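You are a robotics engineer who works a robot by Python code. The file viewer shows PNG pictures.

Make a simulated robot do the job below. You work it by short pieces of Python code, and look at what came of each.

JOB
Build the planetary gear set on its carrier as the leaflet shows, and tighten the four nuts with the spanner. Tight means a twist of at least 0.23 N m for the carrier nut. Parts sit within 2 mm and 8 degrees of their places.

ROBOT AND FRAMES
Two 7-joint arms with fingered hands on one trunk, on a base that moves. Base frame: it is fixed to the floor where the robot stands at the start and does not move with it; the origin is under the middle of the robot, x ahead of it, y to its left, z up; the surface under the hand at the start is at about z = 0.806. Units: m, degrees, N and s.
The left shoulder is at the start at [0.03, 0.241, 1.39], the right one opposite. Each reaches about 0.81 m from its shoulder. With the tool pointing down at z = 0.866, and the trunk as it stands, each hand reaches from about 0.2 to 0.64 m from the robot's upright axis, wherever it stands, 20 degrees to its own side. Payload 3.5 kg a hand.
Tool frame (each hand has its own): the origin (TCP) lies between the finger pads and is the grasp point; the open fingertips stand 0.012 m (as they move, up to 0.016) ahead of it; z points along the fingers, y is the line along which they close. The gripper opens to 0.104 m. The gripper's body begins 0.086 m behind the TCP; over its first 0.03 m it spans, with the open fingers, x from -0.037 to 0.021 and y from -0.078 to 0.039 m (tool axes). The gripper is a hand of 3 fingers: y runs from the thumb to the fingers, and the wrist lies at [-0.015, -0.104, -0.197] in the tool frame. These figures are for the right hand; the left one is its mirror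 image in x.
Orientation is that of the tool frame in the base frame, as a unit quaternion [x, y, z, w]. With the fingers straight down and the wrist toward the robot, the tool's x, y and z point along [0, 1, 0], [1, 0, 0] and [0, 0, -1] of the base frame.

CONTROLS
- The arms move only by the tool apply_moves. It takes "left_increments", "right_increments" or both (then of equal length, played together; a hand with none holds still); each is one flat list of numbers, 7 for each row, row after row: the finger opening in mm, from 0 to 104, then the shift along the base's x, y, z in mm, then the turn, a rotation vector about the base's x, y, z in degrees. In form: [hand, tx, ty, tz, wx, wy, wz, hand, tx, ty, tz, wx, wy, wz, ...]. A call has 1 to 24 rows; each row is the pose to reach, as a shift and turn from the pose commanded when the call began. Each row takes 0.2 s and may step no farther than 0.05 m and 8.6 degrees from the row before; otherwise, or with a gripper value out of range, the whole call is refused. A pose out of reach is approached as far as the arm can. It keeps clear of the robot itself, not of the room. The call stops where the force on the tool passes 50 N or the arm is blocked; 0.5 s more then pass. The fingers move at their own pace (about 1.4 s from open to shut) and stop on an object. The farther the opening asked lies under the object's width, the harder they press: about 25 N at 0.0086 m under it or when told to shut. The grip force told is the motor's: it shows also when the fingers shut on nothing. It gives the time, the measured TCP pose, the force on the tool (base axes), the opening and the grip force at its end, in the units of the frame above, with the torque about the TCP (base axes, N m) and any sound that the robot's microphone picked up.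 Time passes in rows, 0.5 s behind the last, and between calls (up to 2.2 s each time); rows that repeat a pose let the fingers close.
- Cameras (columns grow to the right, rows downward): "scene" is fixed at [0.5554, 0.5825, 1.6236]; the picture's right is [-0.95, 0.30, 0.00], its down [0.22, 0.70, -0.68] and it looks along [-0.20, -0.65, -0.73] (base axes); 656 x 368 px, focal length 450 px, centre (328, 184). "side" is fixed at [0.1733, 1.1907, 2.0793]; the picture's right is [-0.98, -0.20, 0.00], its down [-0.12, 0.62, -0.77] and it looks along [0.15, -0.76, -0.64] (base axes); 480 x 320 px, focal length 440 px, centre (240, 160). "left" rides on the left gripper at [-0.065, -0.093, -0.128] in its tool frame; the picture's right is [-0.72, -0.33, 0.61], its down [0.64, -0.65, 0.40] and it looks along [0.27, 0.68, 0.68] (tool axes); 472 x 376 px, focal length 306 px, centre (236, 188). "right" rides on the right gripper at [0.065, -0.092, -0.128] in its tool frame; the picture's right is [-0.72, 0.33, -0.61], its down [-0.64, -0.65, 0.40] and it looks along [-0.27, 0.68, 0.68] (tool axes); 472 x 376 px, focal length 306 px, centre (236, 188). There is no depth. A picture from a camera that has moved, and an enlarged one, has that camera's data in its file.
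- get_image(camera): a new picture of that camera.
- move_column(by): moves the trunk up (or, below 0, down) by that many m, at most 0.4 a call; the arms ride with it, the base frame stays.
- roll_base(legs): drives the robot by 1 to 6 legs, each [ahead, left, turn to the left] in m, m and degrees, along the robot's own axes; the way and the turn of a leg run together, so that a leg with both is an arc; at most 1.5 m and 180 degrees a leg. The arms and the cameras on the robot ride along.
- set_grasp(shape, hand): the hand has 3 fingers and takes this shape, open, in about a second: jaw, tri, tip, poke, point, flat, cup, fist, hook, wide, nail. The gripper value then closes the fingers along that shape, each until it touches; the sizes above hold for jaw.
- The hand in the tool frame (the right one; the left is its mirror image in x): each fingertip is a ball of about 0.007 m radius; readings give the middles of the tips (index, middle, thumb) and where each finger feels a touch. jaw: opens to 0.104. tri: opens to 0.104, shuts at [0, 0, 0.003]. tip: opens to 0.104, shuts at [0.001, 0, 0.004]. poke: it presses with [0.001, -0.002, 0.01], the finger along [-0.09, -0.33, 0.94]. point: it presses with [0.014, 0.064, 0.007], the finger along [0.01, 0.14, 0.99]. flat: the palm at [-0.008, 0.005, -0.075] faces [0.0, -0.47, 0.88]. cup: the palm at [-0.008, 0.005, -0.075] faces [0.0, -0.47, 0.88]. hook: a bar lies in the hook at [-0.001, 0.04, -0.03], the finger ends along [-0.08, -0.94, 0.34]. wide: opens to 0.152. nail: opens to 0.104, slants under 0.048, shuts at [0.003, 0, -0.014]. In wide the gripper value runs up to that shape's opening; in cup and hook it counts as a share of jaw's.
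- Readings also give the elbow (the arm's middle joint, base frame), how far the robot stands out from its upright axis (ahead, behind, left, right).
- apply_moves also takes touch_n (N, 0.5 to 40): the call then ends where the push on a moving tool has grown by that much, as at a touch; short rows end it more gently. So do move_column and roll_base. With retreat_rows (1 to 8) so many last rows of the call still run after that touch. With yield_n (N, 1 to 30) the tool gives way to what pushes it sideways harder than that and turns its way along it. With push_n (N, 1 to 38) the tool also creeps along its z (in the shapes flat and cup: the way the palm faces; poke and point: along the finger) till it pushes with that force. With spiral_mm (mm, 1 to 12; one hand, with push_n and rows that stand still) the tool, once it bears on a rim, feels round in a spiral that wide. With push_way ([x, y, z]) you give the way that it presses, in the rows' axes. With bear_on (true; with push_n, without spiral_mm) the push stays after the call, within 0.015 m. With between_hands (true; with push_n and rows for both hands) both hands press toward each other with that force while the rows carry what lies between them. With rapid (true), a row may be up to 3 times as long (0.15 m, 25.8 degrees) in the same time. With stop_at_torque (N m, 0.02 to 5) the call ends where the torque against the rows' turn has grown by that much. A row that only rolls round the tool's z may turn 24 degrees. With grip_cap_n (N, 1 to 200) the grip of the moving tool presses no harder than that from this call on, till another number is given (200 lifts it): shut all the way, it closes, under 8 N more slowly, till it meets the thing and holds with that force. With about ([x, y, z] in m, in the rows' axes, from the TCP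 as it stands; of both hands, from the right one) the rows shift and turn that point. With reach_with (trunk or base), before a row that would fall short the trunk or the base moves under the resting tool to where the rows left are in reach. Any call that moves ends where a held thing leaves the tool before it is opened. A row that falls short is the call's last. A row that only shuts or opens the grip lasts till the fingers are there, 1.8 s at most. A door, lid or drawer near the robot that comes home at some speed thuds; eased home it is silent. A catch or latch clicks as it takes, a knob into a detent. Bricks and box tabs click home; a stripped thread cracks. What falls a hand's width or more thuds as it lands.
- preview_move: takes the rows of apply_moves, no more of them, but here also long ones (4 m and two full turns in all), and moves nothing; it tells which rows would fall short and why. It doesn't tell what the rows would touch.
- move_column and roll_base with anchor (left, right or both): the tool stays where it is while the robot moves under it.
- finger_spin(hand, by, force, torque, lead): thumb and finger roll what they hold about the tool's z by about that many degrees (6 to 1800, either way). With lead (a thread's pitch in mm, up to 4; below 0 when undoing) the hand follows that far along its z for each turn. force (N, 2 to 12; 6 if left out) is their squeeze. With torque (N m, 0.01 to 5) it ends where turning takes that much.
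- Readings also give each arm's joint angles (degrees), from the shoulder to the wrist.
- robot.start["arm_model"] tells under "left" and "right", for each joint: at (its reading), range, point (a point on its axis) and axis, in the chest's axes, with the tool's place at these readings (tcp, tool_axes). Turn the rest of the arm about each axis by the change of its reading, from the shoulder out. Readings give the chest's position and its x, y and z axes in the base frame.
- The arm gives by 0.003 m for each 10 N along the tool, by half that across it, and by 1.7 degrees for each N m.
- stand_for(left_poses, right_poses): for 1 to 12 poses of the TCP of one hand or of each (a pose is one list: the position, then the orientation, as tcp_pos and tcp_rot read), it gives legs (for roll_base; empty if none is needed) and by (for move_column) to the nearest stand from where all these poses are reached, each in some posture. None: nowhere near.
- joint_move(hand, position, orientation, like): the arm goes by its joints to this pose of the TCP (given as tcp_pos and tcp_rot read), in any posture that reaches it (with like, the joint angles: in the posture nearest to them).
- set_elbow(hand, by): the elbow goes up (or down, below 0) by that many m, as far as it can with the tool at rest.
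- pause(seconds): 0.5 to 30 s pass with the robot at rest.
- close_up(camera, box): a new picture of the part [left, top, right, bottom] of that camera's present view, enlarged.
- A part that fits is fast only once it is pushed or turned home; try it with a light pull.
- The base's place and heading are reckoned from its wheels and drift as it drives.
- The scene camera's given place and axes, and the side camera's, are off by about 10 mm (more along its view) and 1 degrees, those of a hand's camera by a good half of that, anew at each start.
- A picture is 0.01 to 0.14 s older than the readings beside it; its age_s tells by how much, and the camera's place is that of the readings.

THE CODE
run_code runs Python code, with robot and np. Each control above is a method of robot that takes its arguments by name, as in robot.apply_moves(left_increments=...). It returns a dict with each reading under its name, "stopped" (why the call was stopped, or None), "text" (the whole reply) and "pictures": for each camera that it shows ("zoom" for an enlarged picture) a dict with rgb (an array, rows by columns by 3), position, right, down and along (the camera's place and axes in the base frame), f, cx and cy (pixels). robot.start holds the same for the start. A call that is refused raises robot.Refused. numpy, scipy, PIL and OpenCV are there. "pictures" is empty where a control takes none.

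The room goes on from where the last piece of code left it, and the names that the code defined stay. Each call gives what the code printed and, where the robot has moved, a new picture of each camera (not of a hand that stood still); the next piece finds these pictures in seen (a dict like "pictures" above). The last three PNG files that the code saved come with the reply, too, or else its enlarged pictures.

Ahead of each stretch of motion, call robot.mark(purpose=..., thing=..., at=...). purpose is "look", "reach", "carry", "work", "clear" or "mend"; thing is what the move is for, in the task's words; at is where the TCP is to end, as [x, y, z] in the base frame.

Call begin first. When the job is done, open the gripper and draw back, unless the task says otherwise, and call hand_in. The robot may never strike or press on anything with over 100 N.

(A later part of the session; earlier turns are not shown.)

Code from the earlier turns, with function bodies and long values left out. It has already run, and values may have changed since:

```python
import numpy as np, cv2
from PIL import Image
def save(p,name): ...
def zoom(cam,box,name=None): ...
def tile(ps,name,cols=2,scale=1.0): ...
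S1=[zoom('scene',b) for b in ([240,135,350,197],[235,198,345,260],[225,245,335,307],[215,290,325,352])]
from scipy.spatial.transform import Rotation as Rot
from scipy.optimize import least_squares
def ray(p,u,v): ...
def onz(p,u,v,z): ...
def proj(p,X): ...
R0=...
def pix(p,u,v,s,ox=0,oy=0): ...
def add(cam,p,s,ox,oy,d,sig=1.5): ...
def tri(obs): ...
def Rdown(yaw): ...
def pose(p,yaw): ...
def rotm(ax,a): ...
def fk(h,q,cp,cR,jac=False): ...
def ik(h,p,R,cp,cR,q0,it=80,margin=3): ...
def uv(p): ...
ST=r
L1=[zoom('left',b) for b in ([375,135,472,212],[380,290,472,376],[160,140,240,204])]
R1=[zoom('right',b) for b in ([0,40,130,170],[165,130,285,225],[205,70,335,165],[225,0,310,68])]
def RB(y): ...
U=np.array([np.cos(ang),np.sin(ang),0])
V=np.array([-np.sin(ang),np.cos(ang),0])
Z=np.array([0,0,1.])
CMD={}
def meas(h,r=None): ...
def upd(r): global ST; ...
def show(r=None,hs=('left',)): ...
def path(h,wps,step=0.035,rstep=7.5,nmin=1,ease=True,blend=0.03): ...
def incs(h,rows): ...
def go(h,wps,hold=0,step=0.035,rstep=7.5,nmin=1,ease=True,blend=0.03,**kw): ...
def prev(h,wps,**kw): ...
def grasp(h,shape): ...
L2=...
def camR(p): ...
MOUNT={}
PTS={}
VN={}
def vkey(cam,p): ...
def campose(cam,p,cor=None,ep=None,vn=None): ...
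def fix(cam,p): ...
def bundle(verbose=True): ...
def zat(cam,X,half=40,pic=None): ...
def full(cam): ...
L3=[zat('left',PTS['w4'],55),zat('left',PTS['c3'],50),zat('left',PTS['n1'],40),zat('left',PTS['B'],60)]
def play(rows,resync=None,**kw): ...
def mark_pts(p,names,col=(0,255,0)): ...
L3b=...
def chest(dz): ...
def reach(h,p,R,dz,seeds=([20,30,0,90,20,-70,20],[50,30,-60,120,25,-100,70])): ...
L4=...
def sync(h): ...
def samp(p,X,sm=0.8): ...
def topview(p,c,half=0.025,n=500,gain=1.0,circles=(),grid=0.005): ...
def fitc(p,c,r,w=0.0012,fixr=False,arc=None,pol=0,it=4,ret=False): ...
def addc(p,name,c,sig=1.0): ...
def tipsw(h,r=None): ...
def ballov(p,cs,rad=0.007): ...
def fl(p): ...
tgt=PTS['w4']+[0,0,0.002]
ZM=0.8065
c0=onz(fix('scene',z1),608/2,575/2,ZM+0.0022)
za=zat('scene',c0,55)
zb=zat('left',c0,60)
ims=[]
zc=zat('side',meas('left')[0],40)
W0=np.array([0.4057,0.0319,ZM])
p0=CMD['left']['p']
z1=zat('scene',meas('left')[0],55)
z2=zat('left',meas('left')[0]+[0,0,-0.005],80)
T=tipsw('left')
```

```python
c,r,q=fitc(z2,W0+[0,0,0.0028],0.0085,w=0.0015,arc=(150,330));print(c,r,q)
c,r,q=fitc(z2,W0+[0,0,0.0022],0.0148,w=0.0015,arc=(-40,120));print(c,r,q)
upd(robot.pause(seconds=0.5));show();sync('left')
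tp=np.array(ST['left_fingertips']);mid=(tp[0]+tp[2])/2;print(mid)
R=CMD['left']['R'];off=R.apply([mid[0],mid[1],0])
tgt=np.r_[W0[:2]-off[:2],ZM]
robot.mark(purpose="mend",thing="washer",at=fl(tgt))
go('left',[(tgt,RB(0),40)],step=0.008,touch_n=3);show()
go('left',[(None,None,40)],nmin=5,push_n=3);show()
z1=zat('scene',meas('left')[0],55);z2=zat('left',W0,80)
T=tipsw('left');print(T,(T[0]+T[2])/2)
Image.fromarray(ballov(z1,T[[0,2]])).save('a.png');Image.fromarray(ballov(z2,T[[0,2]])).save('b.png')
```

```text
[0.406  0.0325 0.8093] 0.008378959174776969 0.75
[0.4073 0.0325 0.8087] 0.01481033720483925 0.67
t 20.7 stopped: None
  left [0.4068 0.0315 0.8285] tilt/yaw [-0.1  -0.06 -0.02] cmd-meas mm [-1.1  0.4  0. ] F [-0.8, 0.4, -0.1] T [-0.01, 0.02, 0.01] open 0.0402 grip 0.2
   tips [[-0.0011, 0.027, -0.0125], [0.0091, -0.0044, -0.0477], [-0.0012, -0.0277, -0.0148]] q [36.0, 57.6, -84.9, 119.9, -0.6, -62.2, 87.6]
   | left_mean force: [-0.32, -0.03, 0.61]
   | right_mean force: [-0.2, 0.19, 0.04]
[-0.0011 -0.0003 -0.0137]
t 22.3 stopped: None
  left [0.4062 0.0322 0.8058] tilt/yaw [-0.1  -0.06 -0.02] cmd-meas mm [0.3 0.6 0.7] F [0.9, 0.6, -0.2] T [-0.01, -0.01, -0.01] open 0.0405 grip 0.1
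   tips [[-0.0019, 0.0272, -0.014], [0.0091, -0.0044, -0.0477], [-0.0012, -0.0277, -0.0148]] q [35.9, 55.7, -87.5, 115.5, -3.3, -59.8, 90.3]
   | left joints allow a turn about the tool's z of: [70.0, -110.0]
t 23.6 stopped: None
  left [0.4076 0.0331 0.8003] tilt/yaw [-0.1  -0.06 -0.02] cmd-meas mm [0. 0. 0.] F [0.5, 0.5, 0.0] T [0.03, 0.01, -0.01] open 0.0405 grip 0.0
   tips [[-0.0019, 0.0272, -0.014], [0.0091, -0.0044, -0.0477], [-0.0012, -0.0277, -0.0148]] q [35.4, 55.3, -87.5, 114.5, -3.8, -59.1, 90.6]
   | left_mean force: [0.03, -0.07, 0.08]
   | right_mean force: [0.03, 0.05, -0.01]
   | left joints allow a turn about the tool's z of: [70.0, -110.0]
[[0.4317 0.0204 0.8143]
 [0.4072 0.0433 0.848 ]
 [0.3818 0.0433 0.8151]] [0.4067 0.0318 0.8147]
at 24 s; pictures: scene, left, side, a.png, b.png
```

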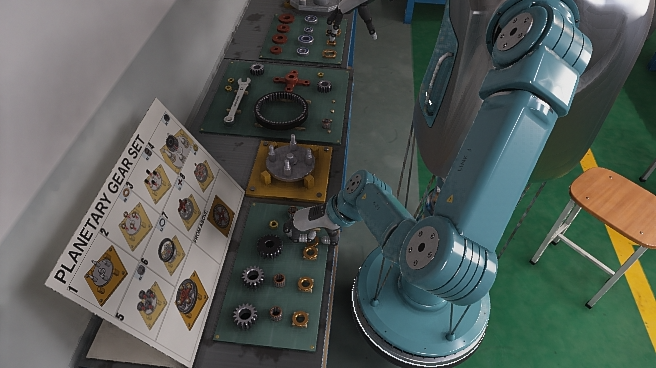

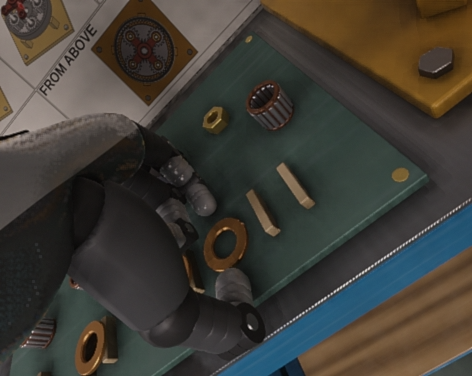

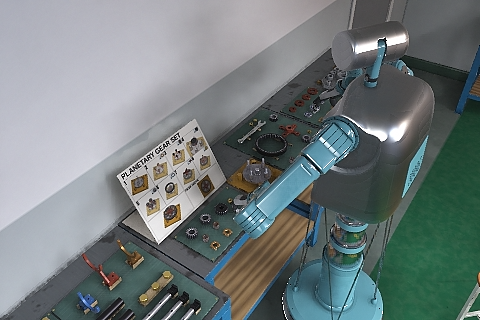

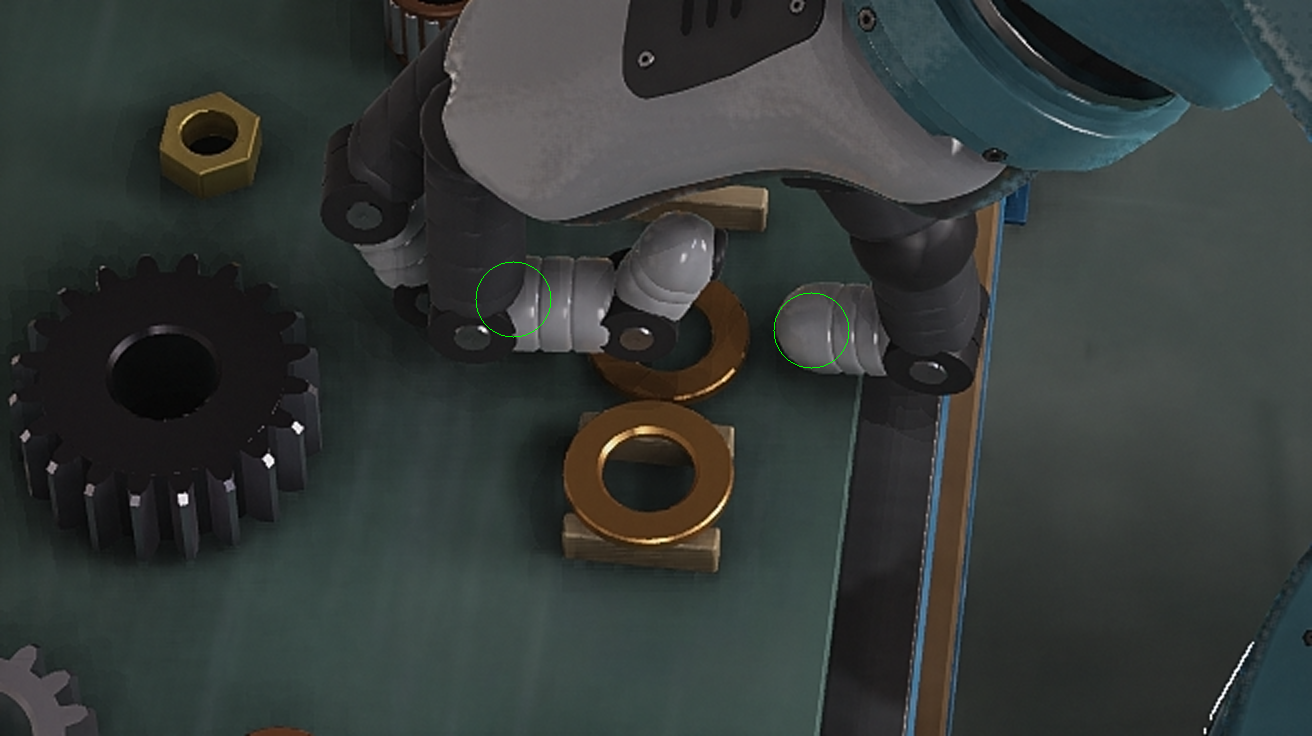

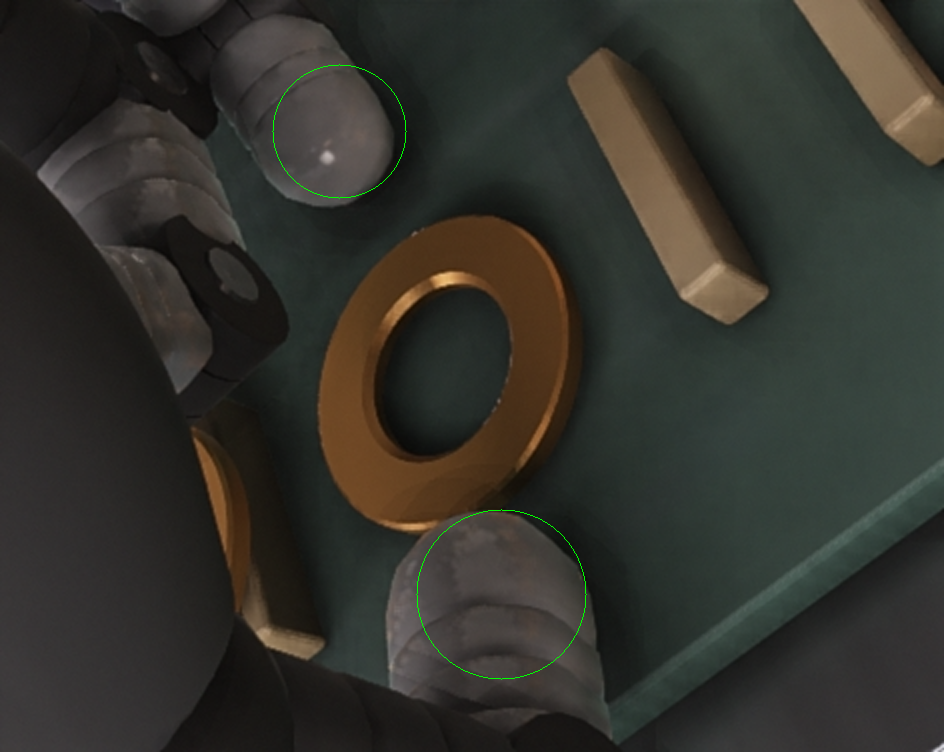

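```python
print(ST['pictures'].keys(), ST['text'])
for k in range(3):
    g=robot.get_image(camera='left');pz=g['pictures']['left'];print(pz['position'],pz['along'],g.get('left_tcp_pos'))
print(z2['position'],seen['left']['position'])
pp,R=meas('left');print('mount now',R.inv().apply(z2['position']-pp))
for nm,pic,tp_,q in(('L3',L3[0],[0.3946,-0.0516,0.9265],None),('L4',L4[0],[0.3922,-0.0029,0.8535],None),('L2',L2[0],[0.4003,-0.1651,0.9744],None),('L1',L1[0],[0.5072,-0.2311,1.0627],None),('zb',zb,[0.3868,-0.0035,0.8191],None),('now',z2,pp,None),('start',robot.start['pictures']['left'],robot.start['left_tcp_pos'],None)):
    print(nm,camR(pic).T@(np.array(tp_)-pic['position']))
c,r,q=fitc(z2,W0+[0,0,0.0028],0.0085,w=0.0015,arc=(150,330));print(c,r,q)
c,r,q=fitc(z2,W0+[0,0,0.0022],0.0148,w=0.0015,arc=(-40,120));print(c,r,q)
Image.fromarray(topview(z2,W0+[0,0,0.0028],0.035,700)).save('a.png')
Image.fromarray(topview(z2,W0+[0,0,0.008],0.045,900)).save('b.png')
```

```text
dict_keys([]) clock: 23.6
left_tcp_pos: [0.4076, 0.0331, 0.8003]
left_tcp_rot: [0.838, 0.545, 0.0, 0.001]
left_wrist_force: [0.5, 0.5, 0.0]
left_mean force: [0.03, -0.07, 0.08]
left_ft_torque: [0.03, 0.01, -0.01]
left_opening: 0.0405
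left_finger_force: 0.0
left_shape: nail
left_fingertips: [[-0.0019, 0.0272, -0.014], [0.0091, -0.0044, -0.0477], [-0.0012, -0.0277, -0.0148]]
left_joint angles: [35.4, 55.3, -87.5, 114.5, -3.8, -59.1, 90.6]
left_elbow: [0.32, 0.3336, 1.1352]
right_tcp_pos: [0.1301, -0.4854, 0.971]
right_tcp_rot: [0.838, 0.544, -0.024, -0.036]
right_wrist_force: [0.4, 0.2, 0.2]
right_mean force: [0.03, 0.05, -0.01]
right_ft_torque: [-0.05, 0.02, -0.02]
right_opening: 0.1035
right_finger_force: 0.1
right_shape: jaw
right_fingertips: [[0.0054, 0.0579, 0.0033], [-0.0108, 0.0593, 0.0041], [0.0006, -0.0588, 0.0021]]
right_joint angles: [-25.1, 44.8, 19.3, 140.6, 38.6, -79.5, 23.6]
right_elbow: [-0.225, -0.4435, 1.1051]
left joints allow a turn about the tool's z of: [70.0, -110.0]
trunk travel left (down, up): [-0.395, 0.359]
robot x, y, heading: [-0.0093, -0.0385, -23.9]
stands out: [0.416, 0.24, 0.536, 0.536]
chest position: [0.0129, -0.0475, 1.3008]
chest axes: [[0.9118, -0.4055, -0.0644], [0.4064, 0.9137, 0.0], [0.0588, -0.0262, 0.9979]]
[0.2945 0.0113 0.9308] [ 0.7346 -0.0331 -0.6777] None
[0.2945 0.0113 0.9308] [ 0.7346 -0.0331 -0.6777] None
[0.2945 0.0113 0.9308] [ 0.7346 -0.0331 -0.6777] None
[0.2945 0.0113 0.9308] [0.2945 0.0113 0.9308]
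mount now [-0.0659 -0.0943 -0.1306]
L3 [0.0007 0.0351 0.1666]
L4 [0.0014 0.0344 0.1671]
L2 [0.0017 0.0339 0.1686]
L1 [0.0016 0.0343 0.1689]
zb [0.003  0.0349 0.1671]
now [0.0019 0.0335 0.1708]
start [0.0028 0.0347 0.1685]
[0.4067 0.0336 0.8093] 0.00851121201460575 0.9
[0.4079 0.0336 0.8087] 0.015079905224722419 0.81
at 24 s; pictures: a.png, b.png
```

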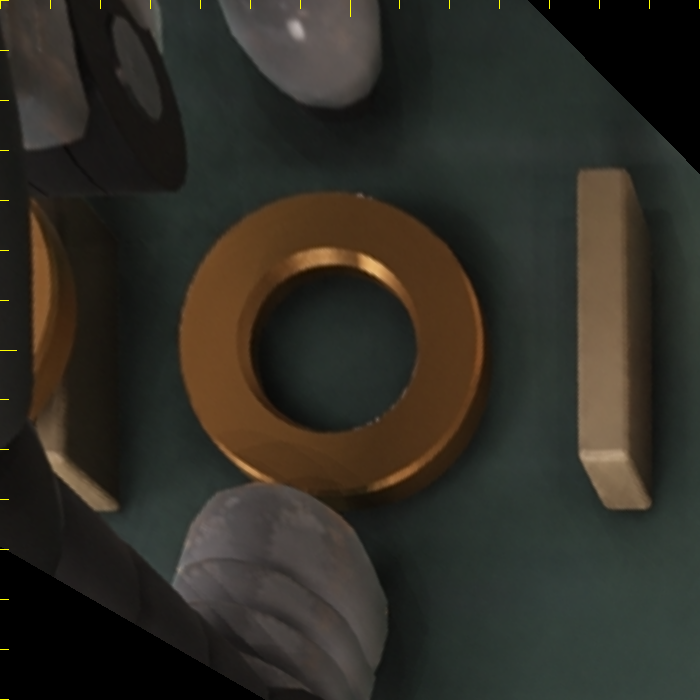

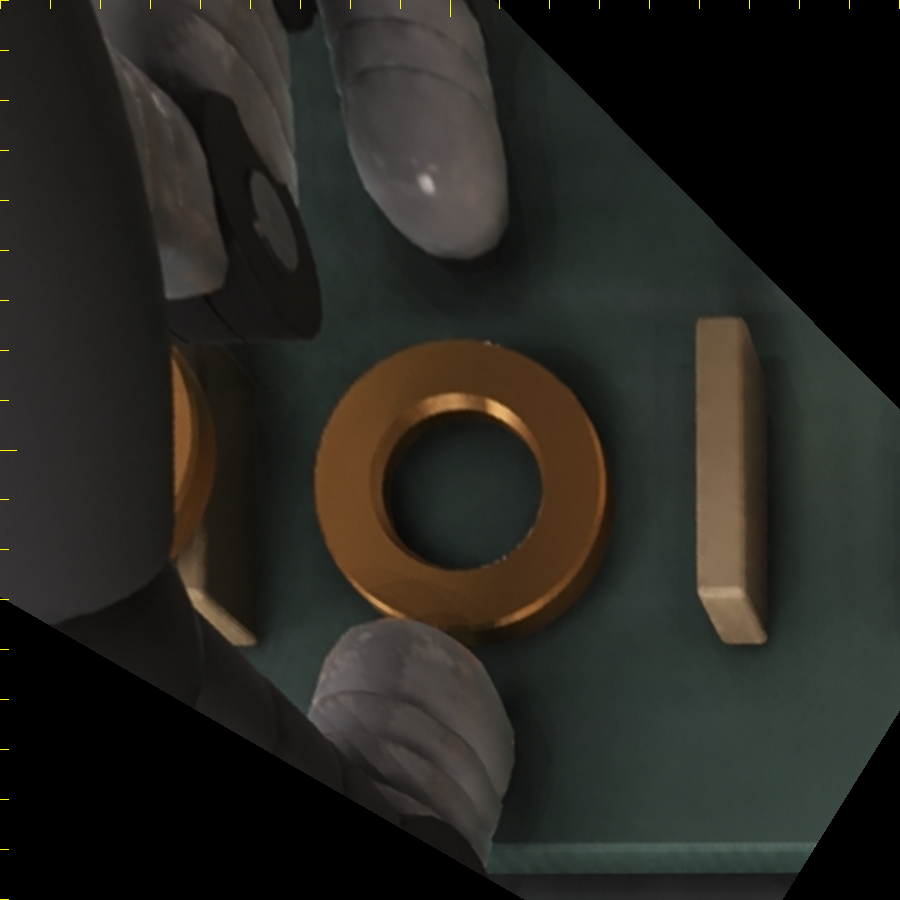

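```python
c=CMD['left']
rows=[(c['p'],c['R'],40)]*4
play({'left':rows},push_n=3);show()
c=CMD['left']
play({'left':[(c['p'],c['R'],0)]*2},push_n=3,grip_cap_n=5);show()
z1=zat('scene',meas('left')[0],55);z2=zat('left',W0,80)
Image.fromarray(ballov(z1,[])).save('a.png');Image.fromarray(ballov(z2,[])).save('b.png')
```

```text
t 24.6 stopped: None
  left [0.4056 0.0332 0.7994] tilt/yaw [-0.1  -0.06 -0.18] cmd-meas mm [0. 0. 0.] F [0.1, 0.5, 3.3] T [-0.04, -0.02, 0.0] open 0.0405 grip 0.1
   tips [[-0.0019, 0.0259, -0.0151], [0.0091, -0.0044, -0.0477], [-0.0012, -0.0277, -0.0148]] q [35.3, 55.1, -87.4, 114.0, -4.1, -58.9, 90.6]
   | left_mean force: [0.01, 0.87, 2.24]
   | left_touch: [[-0.0053, 0.0236, -0.0073], -, [-0.0008, -0.0254, -0.0064]]
   | right_mean force: [-0.03, -0.36, 0.1]
   | left joints allow a turn about the tool's z of: [70.0, -110.0]
t 25.5 stopped: None
  left [0.4054 0.0333 0.7997] tilt/yaw [ 0.41 -0.   -0.09] cmd-meas mm [0. 0. 0.] F [0.9, -1.0, 4.7] T [-0.05, -0.02, 0.04] open 0.0261 grip 4.6
   tips [[-0.0019, 0.0177, -0.0142], [0.0091, -0.0044, -0.0477], [-0.0027, -0.0218, -0.0147]] q [35.5, 54.9, -87.5, 114.1, -3.4, -59.5, 90.1]
   | left_mean force: [0.65, 0.41, 2.87]
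   | left_touch: [[-0.0043, 0.0145, -0.0076], -, [-0.0001, -0.017, -0.0081]]
   | right_mean force: [-0.3, 0.44, 0.42]
   | left joints allow a turn about the tool's z of: [70.0, -110.0]
at 26 s; pictures: scene, left, side, a.png, b.png
```

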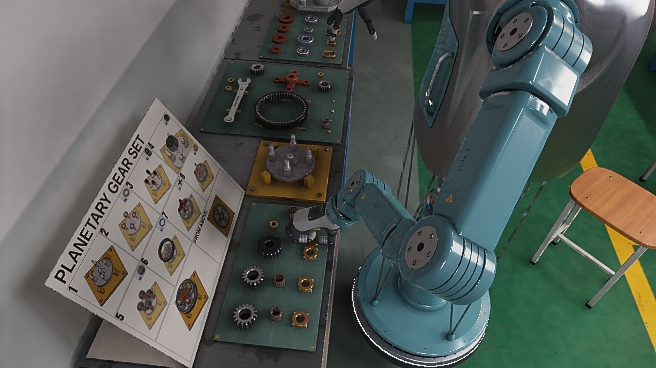

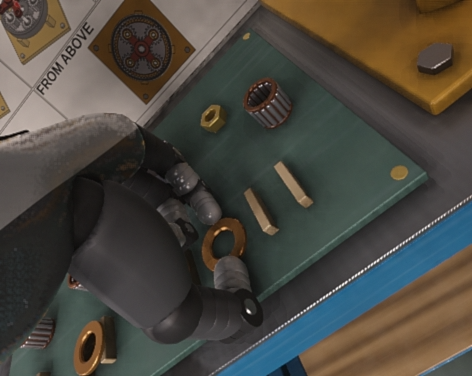

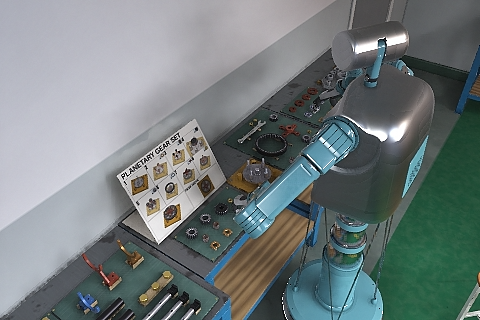

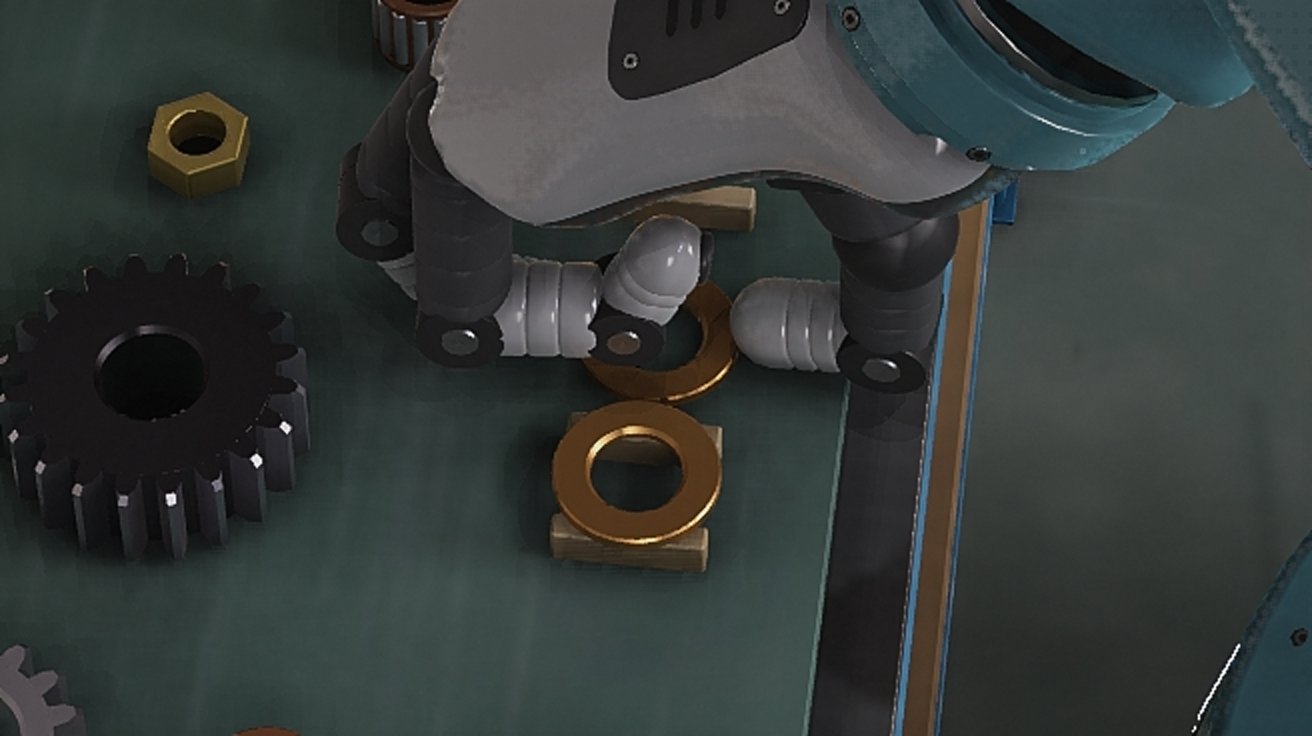

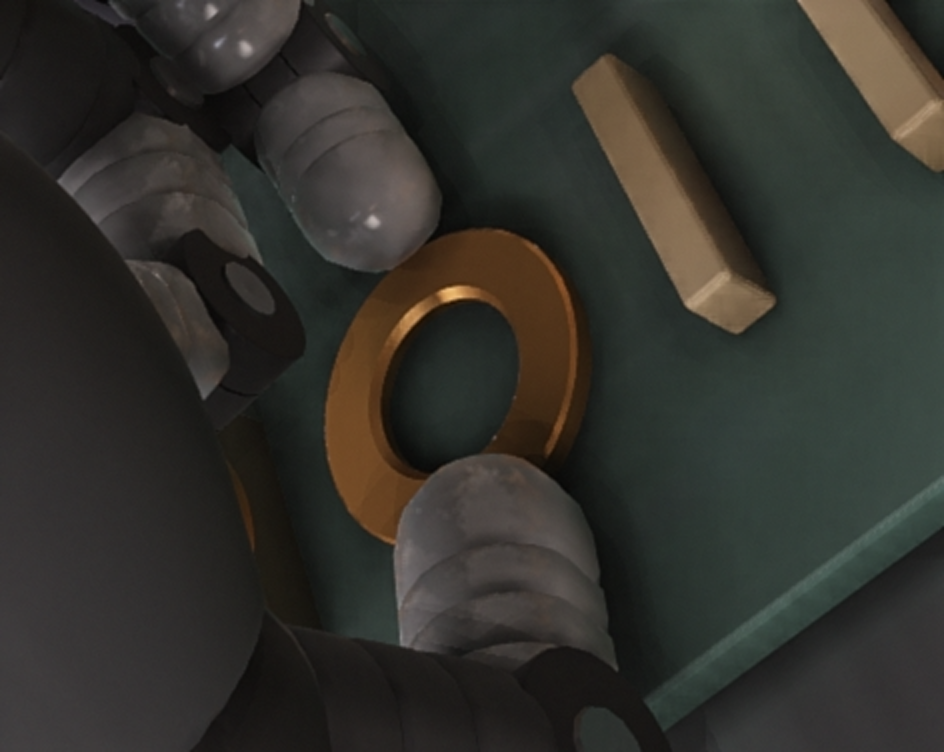

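```python
robot.mark(purpose="carry",thing="washer",at=fl(PTS['B']+[0,0,-0.04]))
c=CMD['left']
play({'left':[(c['p']+[0,0,z],c['R'],0) for z in(0.004,0.012,0.020,0.028,0.036)]});show()
z1=zat('scene',meas('left')[0],55);z2=zat('left',meas('left')[0]+[0,0,0.008],70)
Image.fromarray(ballov(z1,[])).save('a.png');Image.fromarray(ballov(z2,[])).save('b.png')
```

```text
t 27.0 stopped: None
  left [0.4061 0.0322 0.833 ] tilt/yaw [ 0.61  0.12 -0.02] cmd-meas mm [-0.7  1.1  2.7] F [0.8, -1.5, 0.0] T [-0.03, 0.01, 0.0] open 0.0245 grip 2.6
   tips [[-0.0026, 0.0192, -0.013], [0.0083, -0.0035, -0.0537], [-0.0016, -0.0209, -0.0148]] q [37.4, 58.0, -85.9, 121.0, 0.5, -63.4, 87.4]
   | left_touch: [[-0.0008, 0.0134, -0.0079], -, [-0.0012, -0.0163, -0.007]]
   | left joints allow a turn about the tool's z of: [70.0, -100.0]
at 27 s; pictures: scene, left, side, a.png, b.png
```

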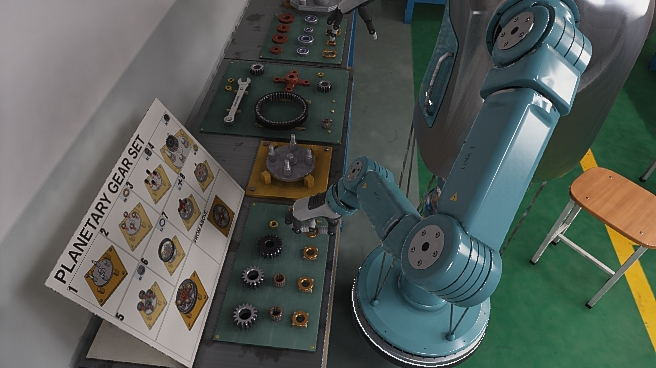

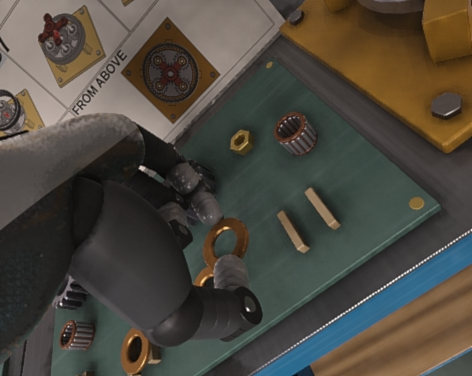

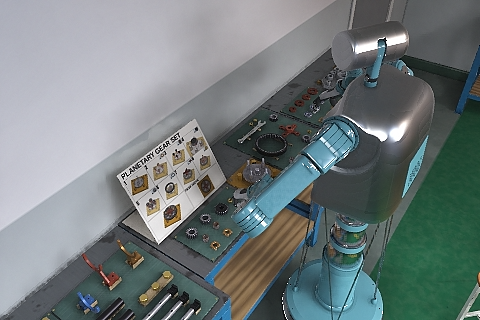

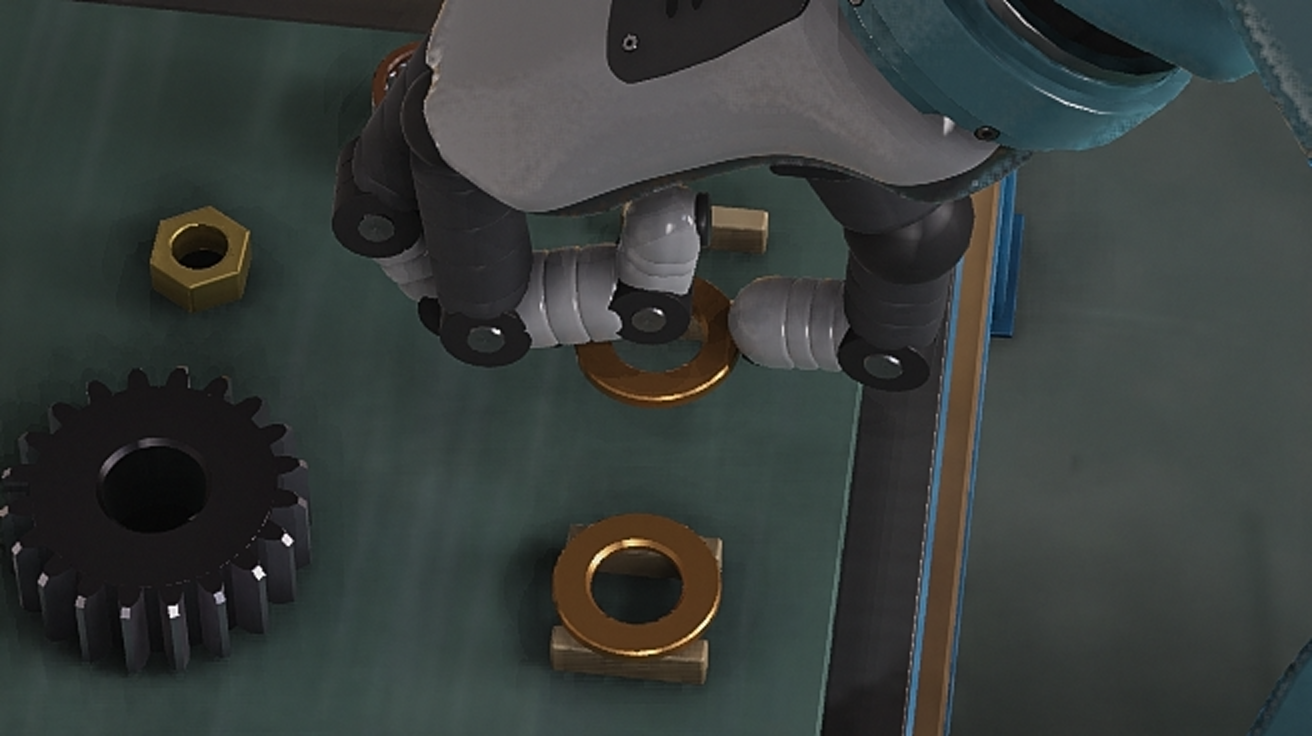

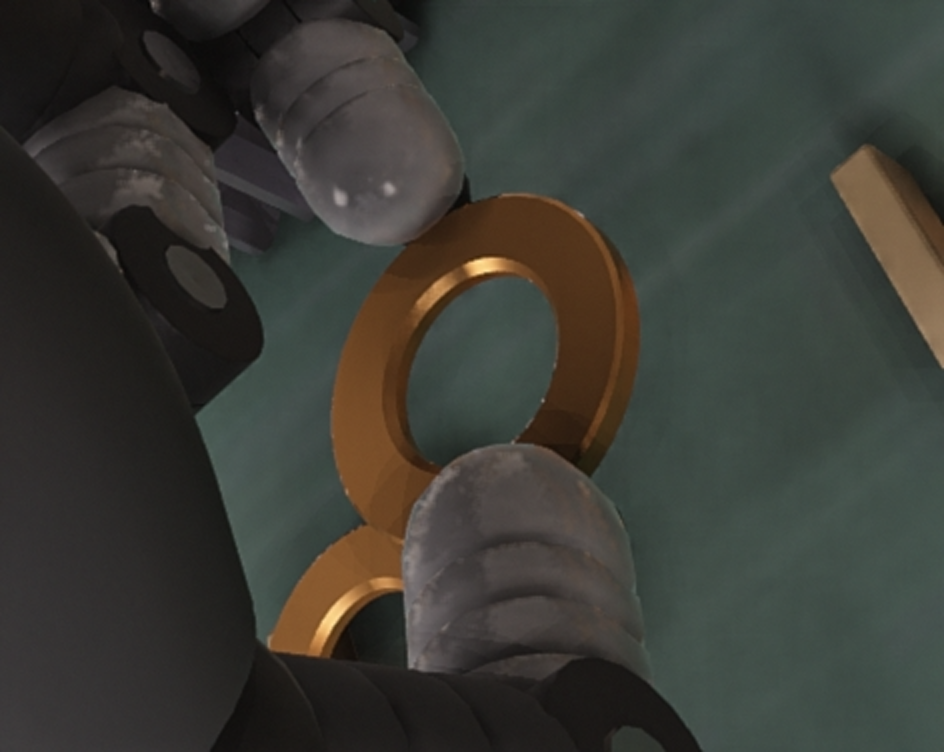

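```python
MS={'left':[np.array(x) for x in([0.0007,0.0351,0.1666],[0.0014,0.0344,0.1671],[0.0017,0.0339,0.1686],[0.0016,0.0343,0.1689],[0.003,0.0349,0.1671],[0.0019,0.0335,0.1708],[0.0028,0.0347,0.1685])],'right':[]}
MR={'left':[Rot.from_matrix(MOUNT['left'][1])],'right':[Rot.from_matrix(MOUNT['right'][1])]}
def logm(h,pic,r=None):
    p,R=meas(h,r);MS[h].append(camR(pic).T@(p-pic['position']));MR[h].append(R.inv()*Rot.from_matrix(camR(pic)))
    Rm=Rot.concatenate(MR[h]).mean().as_matrix();MOUNT[h]=(-Rm@np.mean(MS[h],0),Rm)
logm('right',robot.start['pictures']['right'],robot.start);logm('right',R1[0],dict(right_tcp_pos=[0.1293,-0.4851,0.8828],right_tcp_rot=[0.838,0.544,-0.024,-0.035]))
logm('left',z2);print(MOUNT['left'][0],MS['left'][-1])
def toolof(pic):
    """tool pose that goes with this hand picture"""
    t,Rm=MOUNT[pic['cam']];R=camR(pic)@Rm.T
    return np.array(pic['position'])-R@t,Rot.from_matrix(R)
def basis(n):
    a=U-n*(U@n);a/=np.linalg.norm(a);return a,np.cross(n,a)
def drawc(im,p,c,r,n=Z,s=2,col=(0,255,0),stepdeg=5):
    a,b=basis(n);th=np.radians(np.arange(0,360,stepdeg));X=c+r*(np.cos(th)[:,None]*a+np.sin(th)[:,None]*b)
    for u,v in proj(fix(p['cam'],p),X):
        if abs(u)<5000 and abs(v)<5000: cv2.circle(im,(int(u*s),int(v*s)),1,col,-1)
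def big(p,s=2): return cv2.resize(p['rgb'],None,fx=s,fy=s,interpolation=cv2.INTER_CUBIC)
def fit3(pics,c,n,circs,w=0.001,it=5,freez=True,freen=True,zsig=0.002):
    """circs: list of (r,dz,arcs,pol[,pic index]); fit centre and normal"""
    c=np.array(c,float);n=np.array(n,float);c0=c.copy()
    for k in range(it):
        a,b=basis(n);data=[]
        for ci in circs:
            r,dz,arc,pol=ci[:4]
            for ip,p in enumerate(pics):
                if len(ci)>4 and ci[4]!=ip: continue
                th=np.radians(np.concatenate([np.arange(x,y,3.) for x,y in arc]));D=np.cos(th)[:,None]*a+np.sin(th)[:,None]*b
                s=np.linspace(-w,w,41);I=samp(p,c+dz*n+D[:,None,:]*(r+s)[None,:,None]);G=np.gradient(I,axis=1)
                g=np.linalg.norm(G,axis=2) if pol==0 else np.maximum(pol*G.sum(2),0)
                ok=~np.isnan(g).any(1);g=np.nan_to_num(g);j=np.clip(g.argmax(1),1,39);i=np.arange(len(th))
                aa,bb,cc=g[i,j-1],g[i,j],g[i,j+1];e=s[j]+np.clip(0.5*(aa-cc)/np.minimum(aa-2*bb+cc,-1e-9),-1,1)*(s[1]-s[0])
                if ok.sum()<3: continue
                ok&=(bb>0.25*np.median(bb[ok]))&(j>1)&(j<39);E=(c+dz*n+D*(r+e)[:,None])[ok];o=fix(p['cam'],p)['position'];data.append((o,E-o,r,dz,len(th)))
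        def unp(x):
            nn=n+(x[3]*a+x[4]*b)*50*freen;return c+x[:3]*[1,1,freez],nn/np.linalg.norm(nn)
        def f(x):
            cc,nn=unp(x);out=[]
            for o,d,r,dz,_ in data:
                q=cc+dz*nn;P=o+d*(((q-o)@nn)/(d@nn))[:,None];out.append(np.linalg.norm(P-q,axis=1)-r)
            return np.concatenate(out+[[(cc[2]-c0[2])/zsig*0.0001],x*1e-3])
        sol=least_squares(f,np.zeros(5),loss='cauchy',f_scale=0.00008,x_scale=1e-3);rs=np.abs(f(sol.x)[:-6]);c,n=unp(sol.x);w=max(w*0.6,0.00035)
    return c,n,round((rs<0.00012).sum()/sum(d[4] for d in data),2)
# pin geometry
ims=[]
for p,nm in((L2[0],'B'),(L2[2],'A'),(L3b[0],'A'),(L3[3],'B')):
    q=dict(p);t,Rr=campose('left',p,vn=VN.get(vkey('left',p)));q.update(position=t,right=Rr[:,0],down=Rr[:,1],along=Rr[:,2])
    # rectify on the vertical plane through the pin, facing the camera
    d=PTS[nm]-t;d[2]=0;d/=np.linalg.norm(d);side=np.cross(d,Z)
    zz=np.linspace(0.89,0.83,720);ss=np.linspace(-0.014,0.014,336)
    X=np.r_[PTS[nm][:2],0]+zz[:,None,None]*Z+ss[None,:,None]*side
    uvv=proj(q,X.reshape(-1,3)).reshape(720,336,2).astype(np.float32)-0.5
    im=cv2.remap(p['rgb'],uvv[...,0],uvv[...,1],cv2.INTER_CUBIC)
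    im=np.clip(im*1.5,0,255).astype(np.uint8)
    for z in np.arange(0.835,0.89,0.005):
        y=int((0.89-z)*12000);cv2.line(im,(0,y),(20,y),(255,255,0),1);cv2.putText(im,'%.0f'%(z*1e3),(22,y+4),0,0.4,(255,255,0),1)
    for s_ in(-8,-5,5,8): cv2.line(im,(168+s_*12,0),(168+s_*12,720),(0,255,0),1)
    ims.append(im)
tile(ims,'a.png',cols=4)
tp_,tR=toolof(z2);print(tp_,meas('left')[0])
c0=tp_+tR.apply([-0.001,-0.0015,-0.009])
c,n,q=fit3([z2],c0,Z,[(0.0149,-0.0005,[(-60,150)],0),(0.0085,-0.0006,[(230,300)],0)],w=0.002)
print(c,n,q,tR.inv().apply(c-tp_))
im=big(z2);drawc(im,z2,c-0.0005*n,0.0149,n);drawc(im,z2,c-0.0006*n,0.0085,n);Image.fromarray(im).save('b.png')
```

```text
[-0.0657 -0.0919 -0.1294] [0.0031 0.0347 0.1686]
[0.4066 0.0326 0.834 ] [0.4061 0.0322 0.833 ]
[0.4061 0.0315 0.8446] [-0.0065 -0.0556  0.9984] 0.63 [-0.0011 -0.0001 -0.0106]
at 27 s; pictures: a.png, b.png
```

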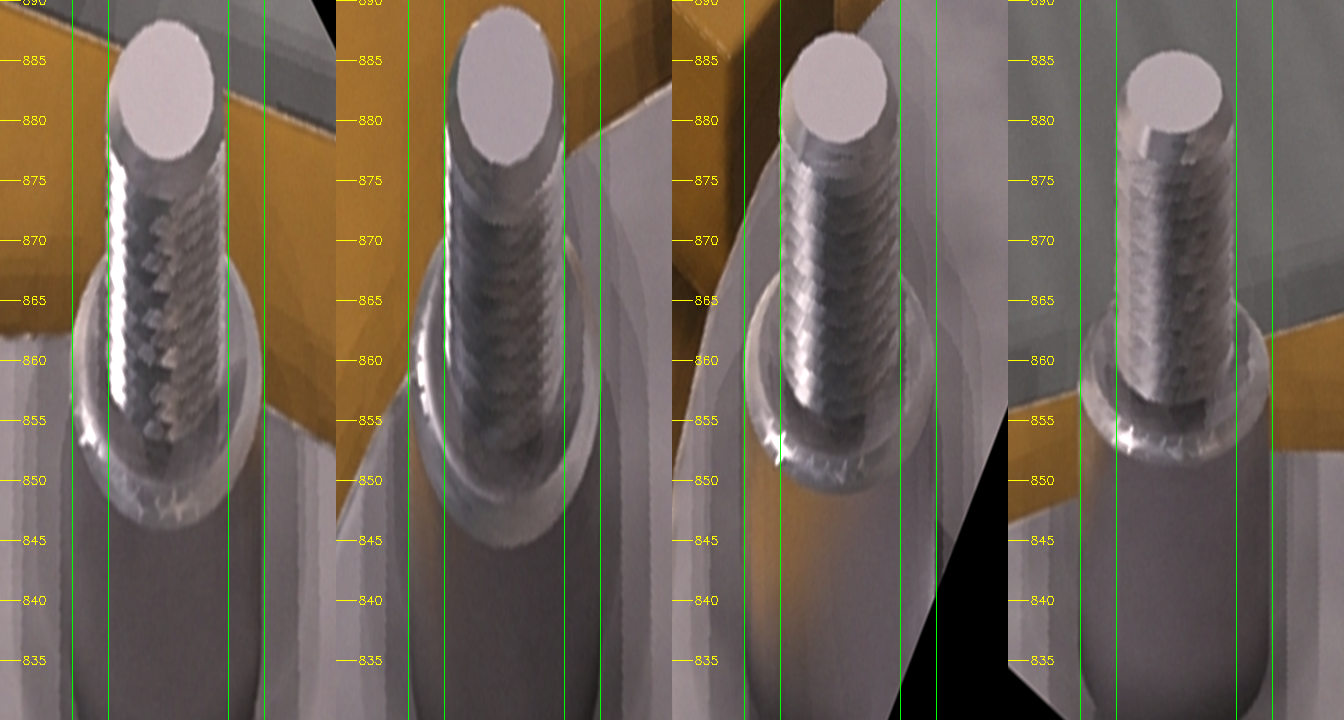

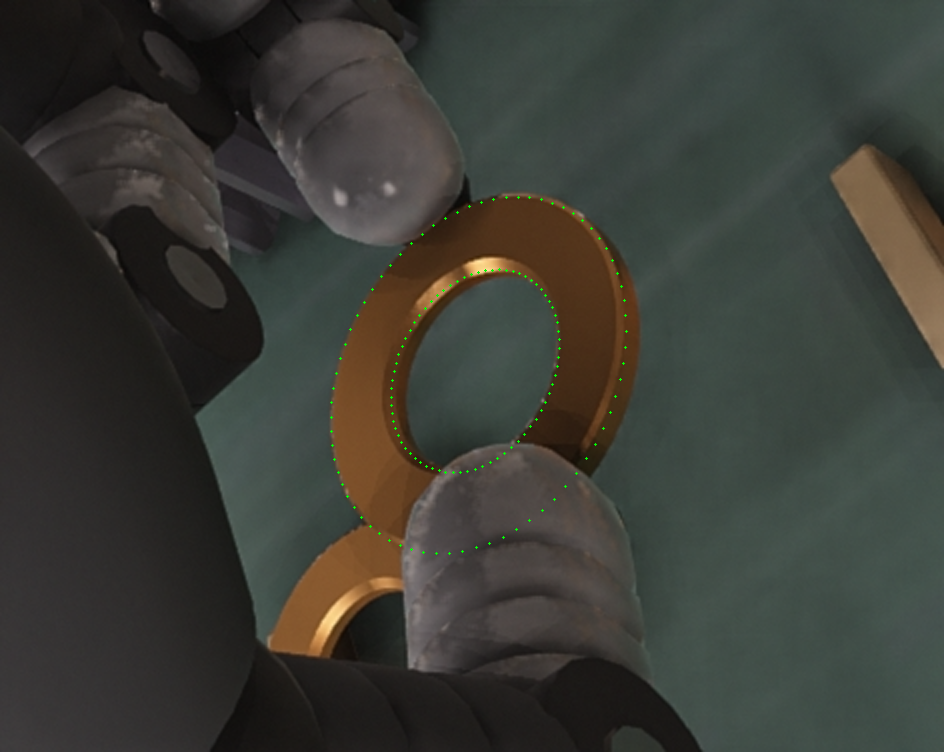

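```python
def link(uvh,uvs,wd=0.007):
    def f(x):
        X=tp_+tR.apply(x[:3]);e=tR.apply([1,0,0])*wd
        return np.r_[(proj(fix('left',z2),X-e)[0]-np.array(uvh)/2),(proj(fix('scene',z1),X+e)[0]-np.array(uvs)/2)]
    s=least_squares(f,[0.01,0,-0.03],x_scale=1e-3);return s.x,s.fun
print(link((196,277),(648,318)),link((172,62),(485,340)))
c2,n2_,q=fit3([z2,z1],c,n,[(0.0149,-0.0005,[(-60,150)],0,0),(0.0085,-0.0006,[(230,300)],0,0),(0.0149,-0.0005,[(30,150)],0,1),(0.0085,-0.0006,[(60,140)],0,1)],w=0.0015)
print(c2,n2_,q,tR.inv().apply(c2-tp_))
im=big(z1);drawc(im,z1,c-0.0005*n,0.0149,n);drawc(im,z1,c-0.0006*n,0.0085,n);Image.fromarray(im[150:550,400:950].repeat(2,0).repeat(2,1)).save('a.png')
# disc height from pin feet and disc rim
for p in(L2[0],L2[1],L2[2],L2[3],L3b[0],S1[0]):
    out=[]
    for z in(0.836,0.838,0.840):
        try:
            cc,r,q=fitc(p,np.r_[PTS['O'][:2],z],0.0585,w=0.003);out.append((z,(cc-PTS['O'])[:2].round(4),round(r,4),q))
        except Exception as e: out.append(str(e)[:20])
    print(out)
ims=[topview(p,np.r_[PTS['O'][:2],0.838],0.075,660,1.4,circles=[(np.r_[PTS[n][:2],0.838],0.008) for n in'ABCD']+[(np.r_[PTS['O'][:2],0.838],0.015)]) for p in(S1[0],R0[0])]
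tile(ims,'b.png')
```

```text
(array([ 0.0089, -0.0002, -0.0381]), array([ 0.4193,  2.3731, -4.1211, -4.1182])) (array([ 0.0109,  0.0284, -0.0309]), array([ 0.5108,  3.4915, -4.6175, -5.6628]))
[0.4067 0.0317 0.8439] [-0.0224 -0.0502  0.9985] 0.47 [-0.0007  0.0004 -0.0099]
[(0.836, array([0.0005, 0.0004]), np.float64(0.06), np.float64(0.24)), (0.838, array([-0.0004,  0.0004]), np.float64(0.0596), np.float64(0.22)), (0.84, array([-0.0012,  0.0004]), np.float64(0.0591), np.float64(0.24))]
[(0.836, array([0.0001, 0.0021]), np.float64(0.0618), np.float64(0.18)), (0.838, array([-0.0007,  0.0021]), np.float64(0.0613), np.float64(0.18)), (0.84, array([-0.0015,  0.0022]), np.float64(0.0609), np.float64(0.2))]
[(0.836, array([0.0013, 0.0014]), np.float64(0.0587), np.float64(0.12)), (0.838, array([0.0002, 0.0011]), np.float64(0.0586), np.float64(0.13)), (0.84, array([-0.0005,  0.0013]), np.float64(0.0579), np.float64(0.11))]
[(0.836, array([-0.0023, -0.    ]), np.float64(0.0591), np.float64(0.18)), (0.838, array([-0.0032,  0.    ]), np.float64(0.0586), np.float64(0.18)), (0.84, array([-0.0041,  0.0001]), np.float64(0.058), np.float64(0.18))]
[(0.836, array([-0.0006, -0.0001]), np.float64(0.0601), np.float64(0.17)), (0.838, array([-0.0025,  0.0004]), np.float64(0.0605), np.float64(0.18)), (0.84, array([-0.0032,  0.0016]), np.float64(0.0596), np.float64(0.17))]
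[(0.836, array([ 0.0003, -0.0005]), np.float64(0.0599), np.float64(0.47)), (0.838, array([0.0007, 0.0015]), np.float64(0.0598), np.float64(0.47)), (0.84, array([0.0012, 0.0035]), np.float64(0.0596), np.float64(0.48))]
at 27 s; pictures: a.png, b.png
```

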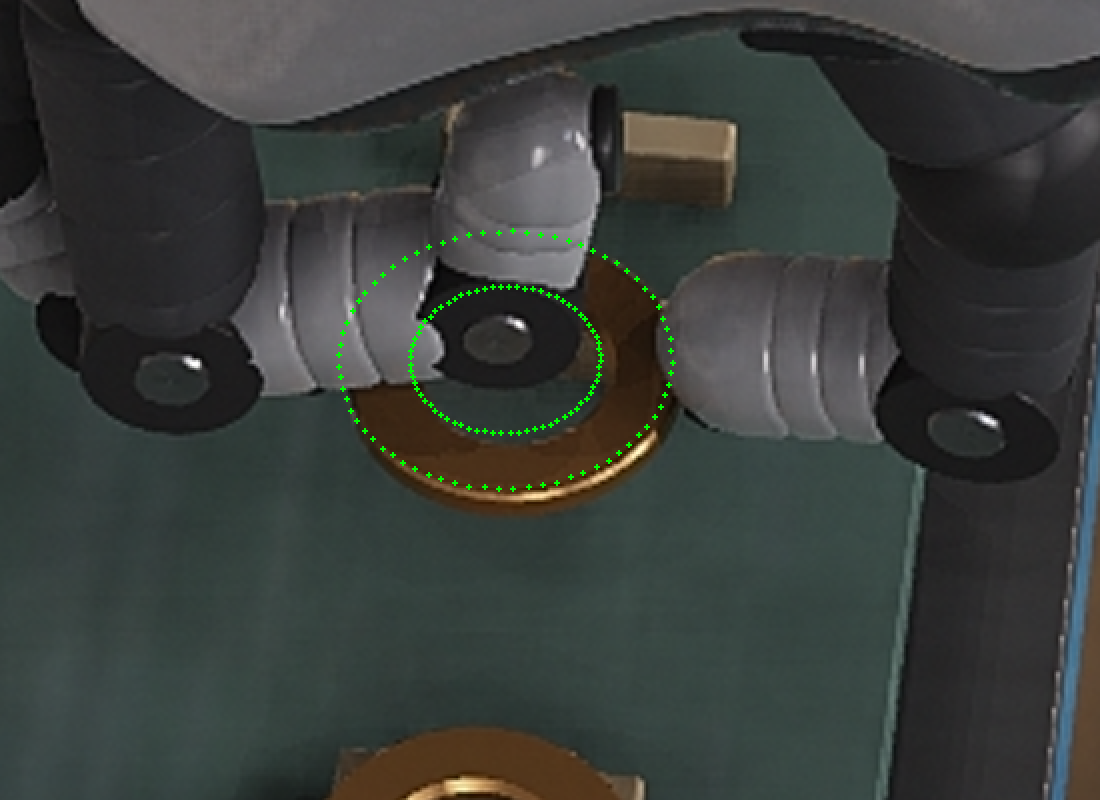

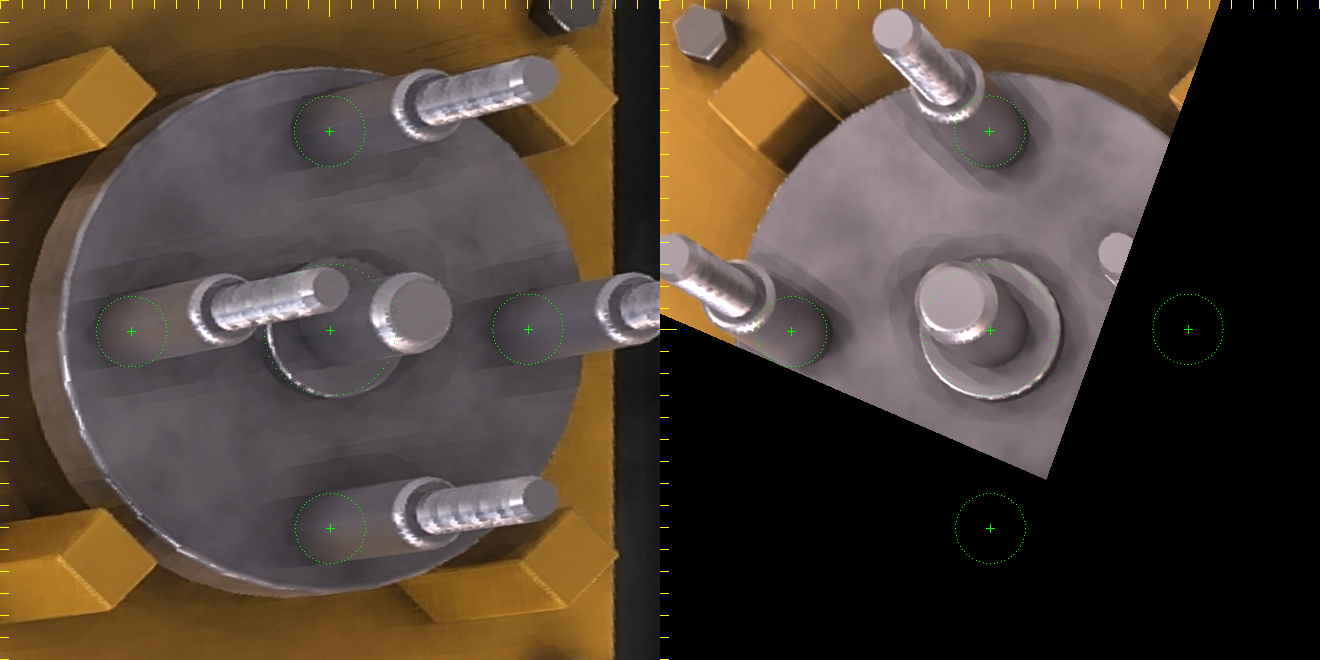

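```python
ZM=0.8062;ZD=0.837;ZS=0.860;ZT=0.8825
def csync(h,pic=None):
    """best guess of the true pose: mean of the reading, the hand picture's pose and the commanded one"""
    pic=pic or full(h);logm(h,pic);p,R=toolof(pic);pm=meas(h)[0];pa=(p+pm)/2
    d=pa-CMD[h]['p']
    CMD[h]['p']=CMD[h]['p']+d*(0.5 if np.linalg.norm(d)<0.0015 else 1.0);CMD[h]['R']=R
    return CMD[h]['p'],R
csync('left',z2)
offw=np.array([-0.0007,0.0,-0.0099])
tgt=np.r_[PTS['A'][:2],ZT-0.002]-RB(0).apply(offw)
robot.mark(purpose="carry",thing="washer",at=fl(tgt+[0,0,-0.021]))
p0=CMD['left']['p']
w=[(np.r_[p0[:2]*0.75+tgt[:2]*0.25,0.882],RB(0),0),(tgt+[0,0,0.022],None,None),(tgt,None,None)]
if 'every row' in prev('left',w,step=0.025,blend=0.02):
    go('left',w,step=0.025,blend=0.015);show()
    z1=zat('scene',PTS['A'],55);z2=zat('left',PTS['A']+[0,0,-0.004],70)
    im=big(z1);drawc(im,z1,PTS['A'],0.004);Image.fromarray(im).save('a.png')
    im=big(z2);drawc(im,z2,PTS['A'],0.004);drawc(im,z2,np.r_[PTS['A'][:2],0.8587],0.0079);Image.fromarray(im).save('b.png')
```

```text
preview: every row is in reach
left fingertips at the last pose, as now bent (base frame): [[0.428, -0.16, 0.884], [0.411, -0.139, 0.925], [0.391, -0.143, 0.886]]
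t 29.6 stopped: None
  left [ 0.4102 -0.1491  0.8706] tilt/yaw [-0.03 -0.16 -0.09] cmd-meas mm [ 1.6 -0.3 -0. ] F [0.7, -0.6, -0.8] T [-0.02, -0.02, -0.03] open 0.0246 grip 2.9
   tips [[-0.0026, 0.0192, -0.013], [0.0083, -0.0035, -0.0537], [-0.0016, -0.0209, -0.0148]] q [48.7, 26.7, -83.6, 105.9, 10.8, -80.3, 82.3]
   | left_touch: [[-0.0006, 0.0138, -0.0066], -, [-0.0011, -0.0159, -0.007]]
   | left joints allow a turn about the tool's z of: [70.0, -60.0]
at 30 s; pictures: scene, left, side, a.png, b.png
```

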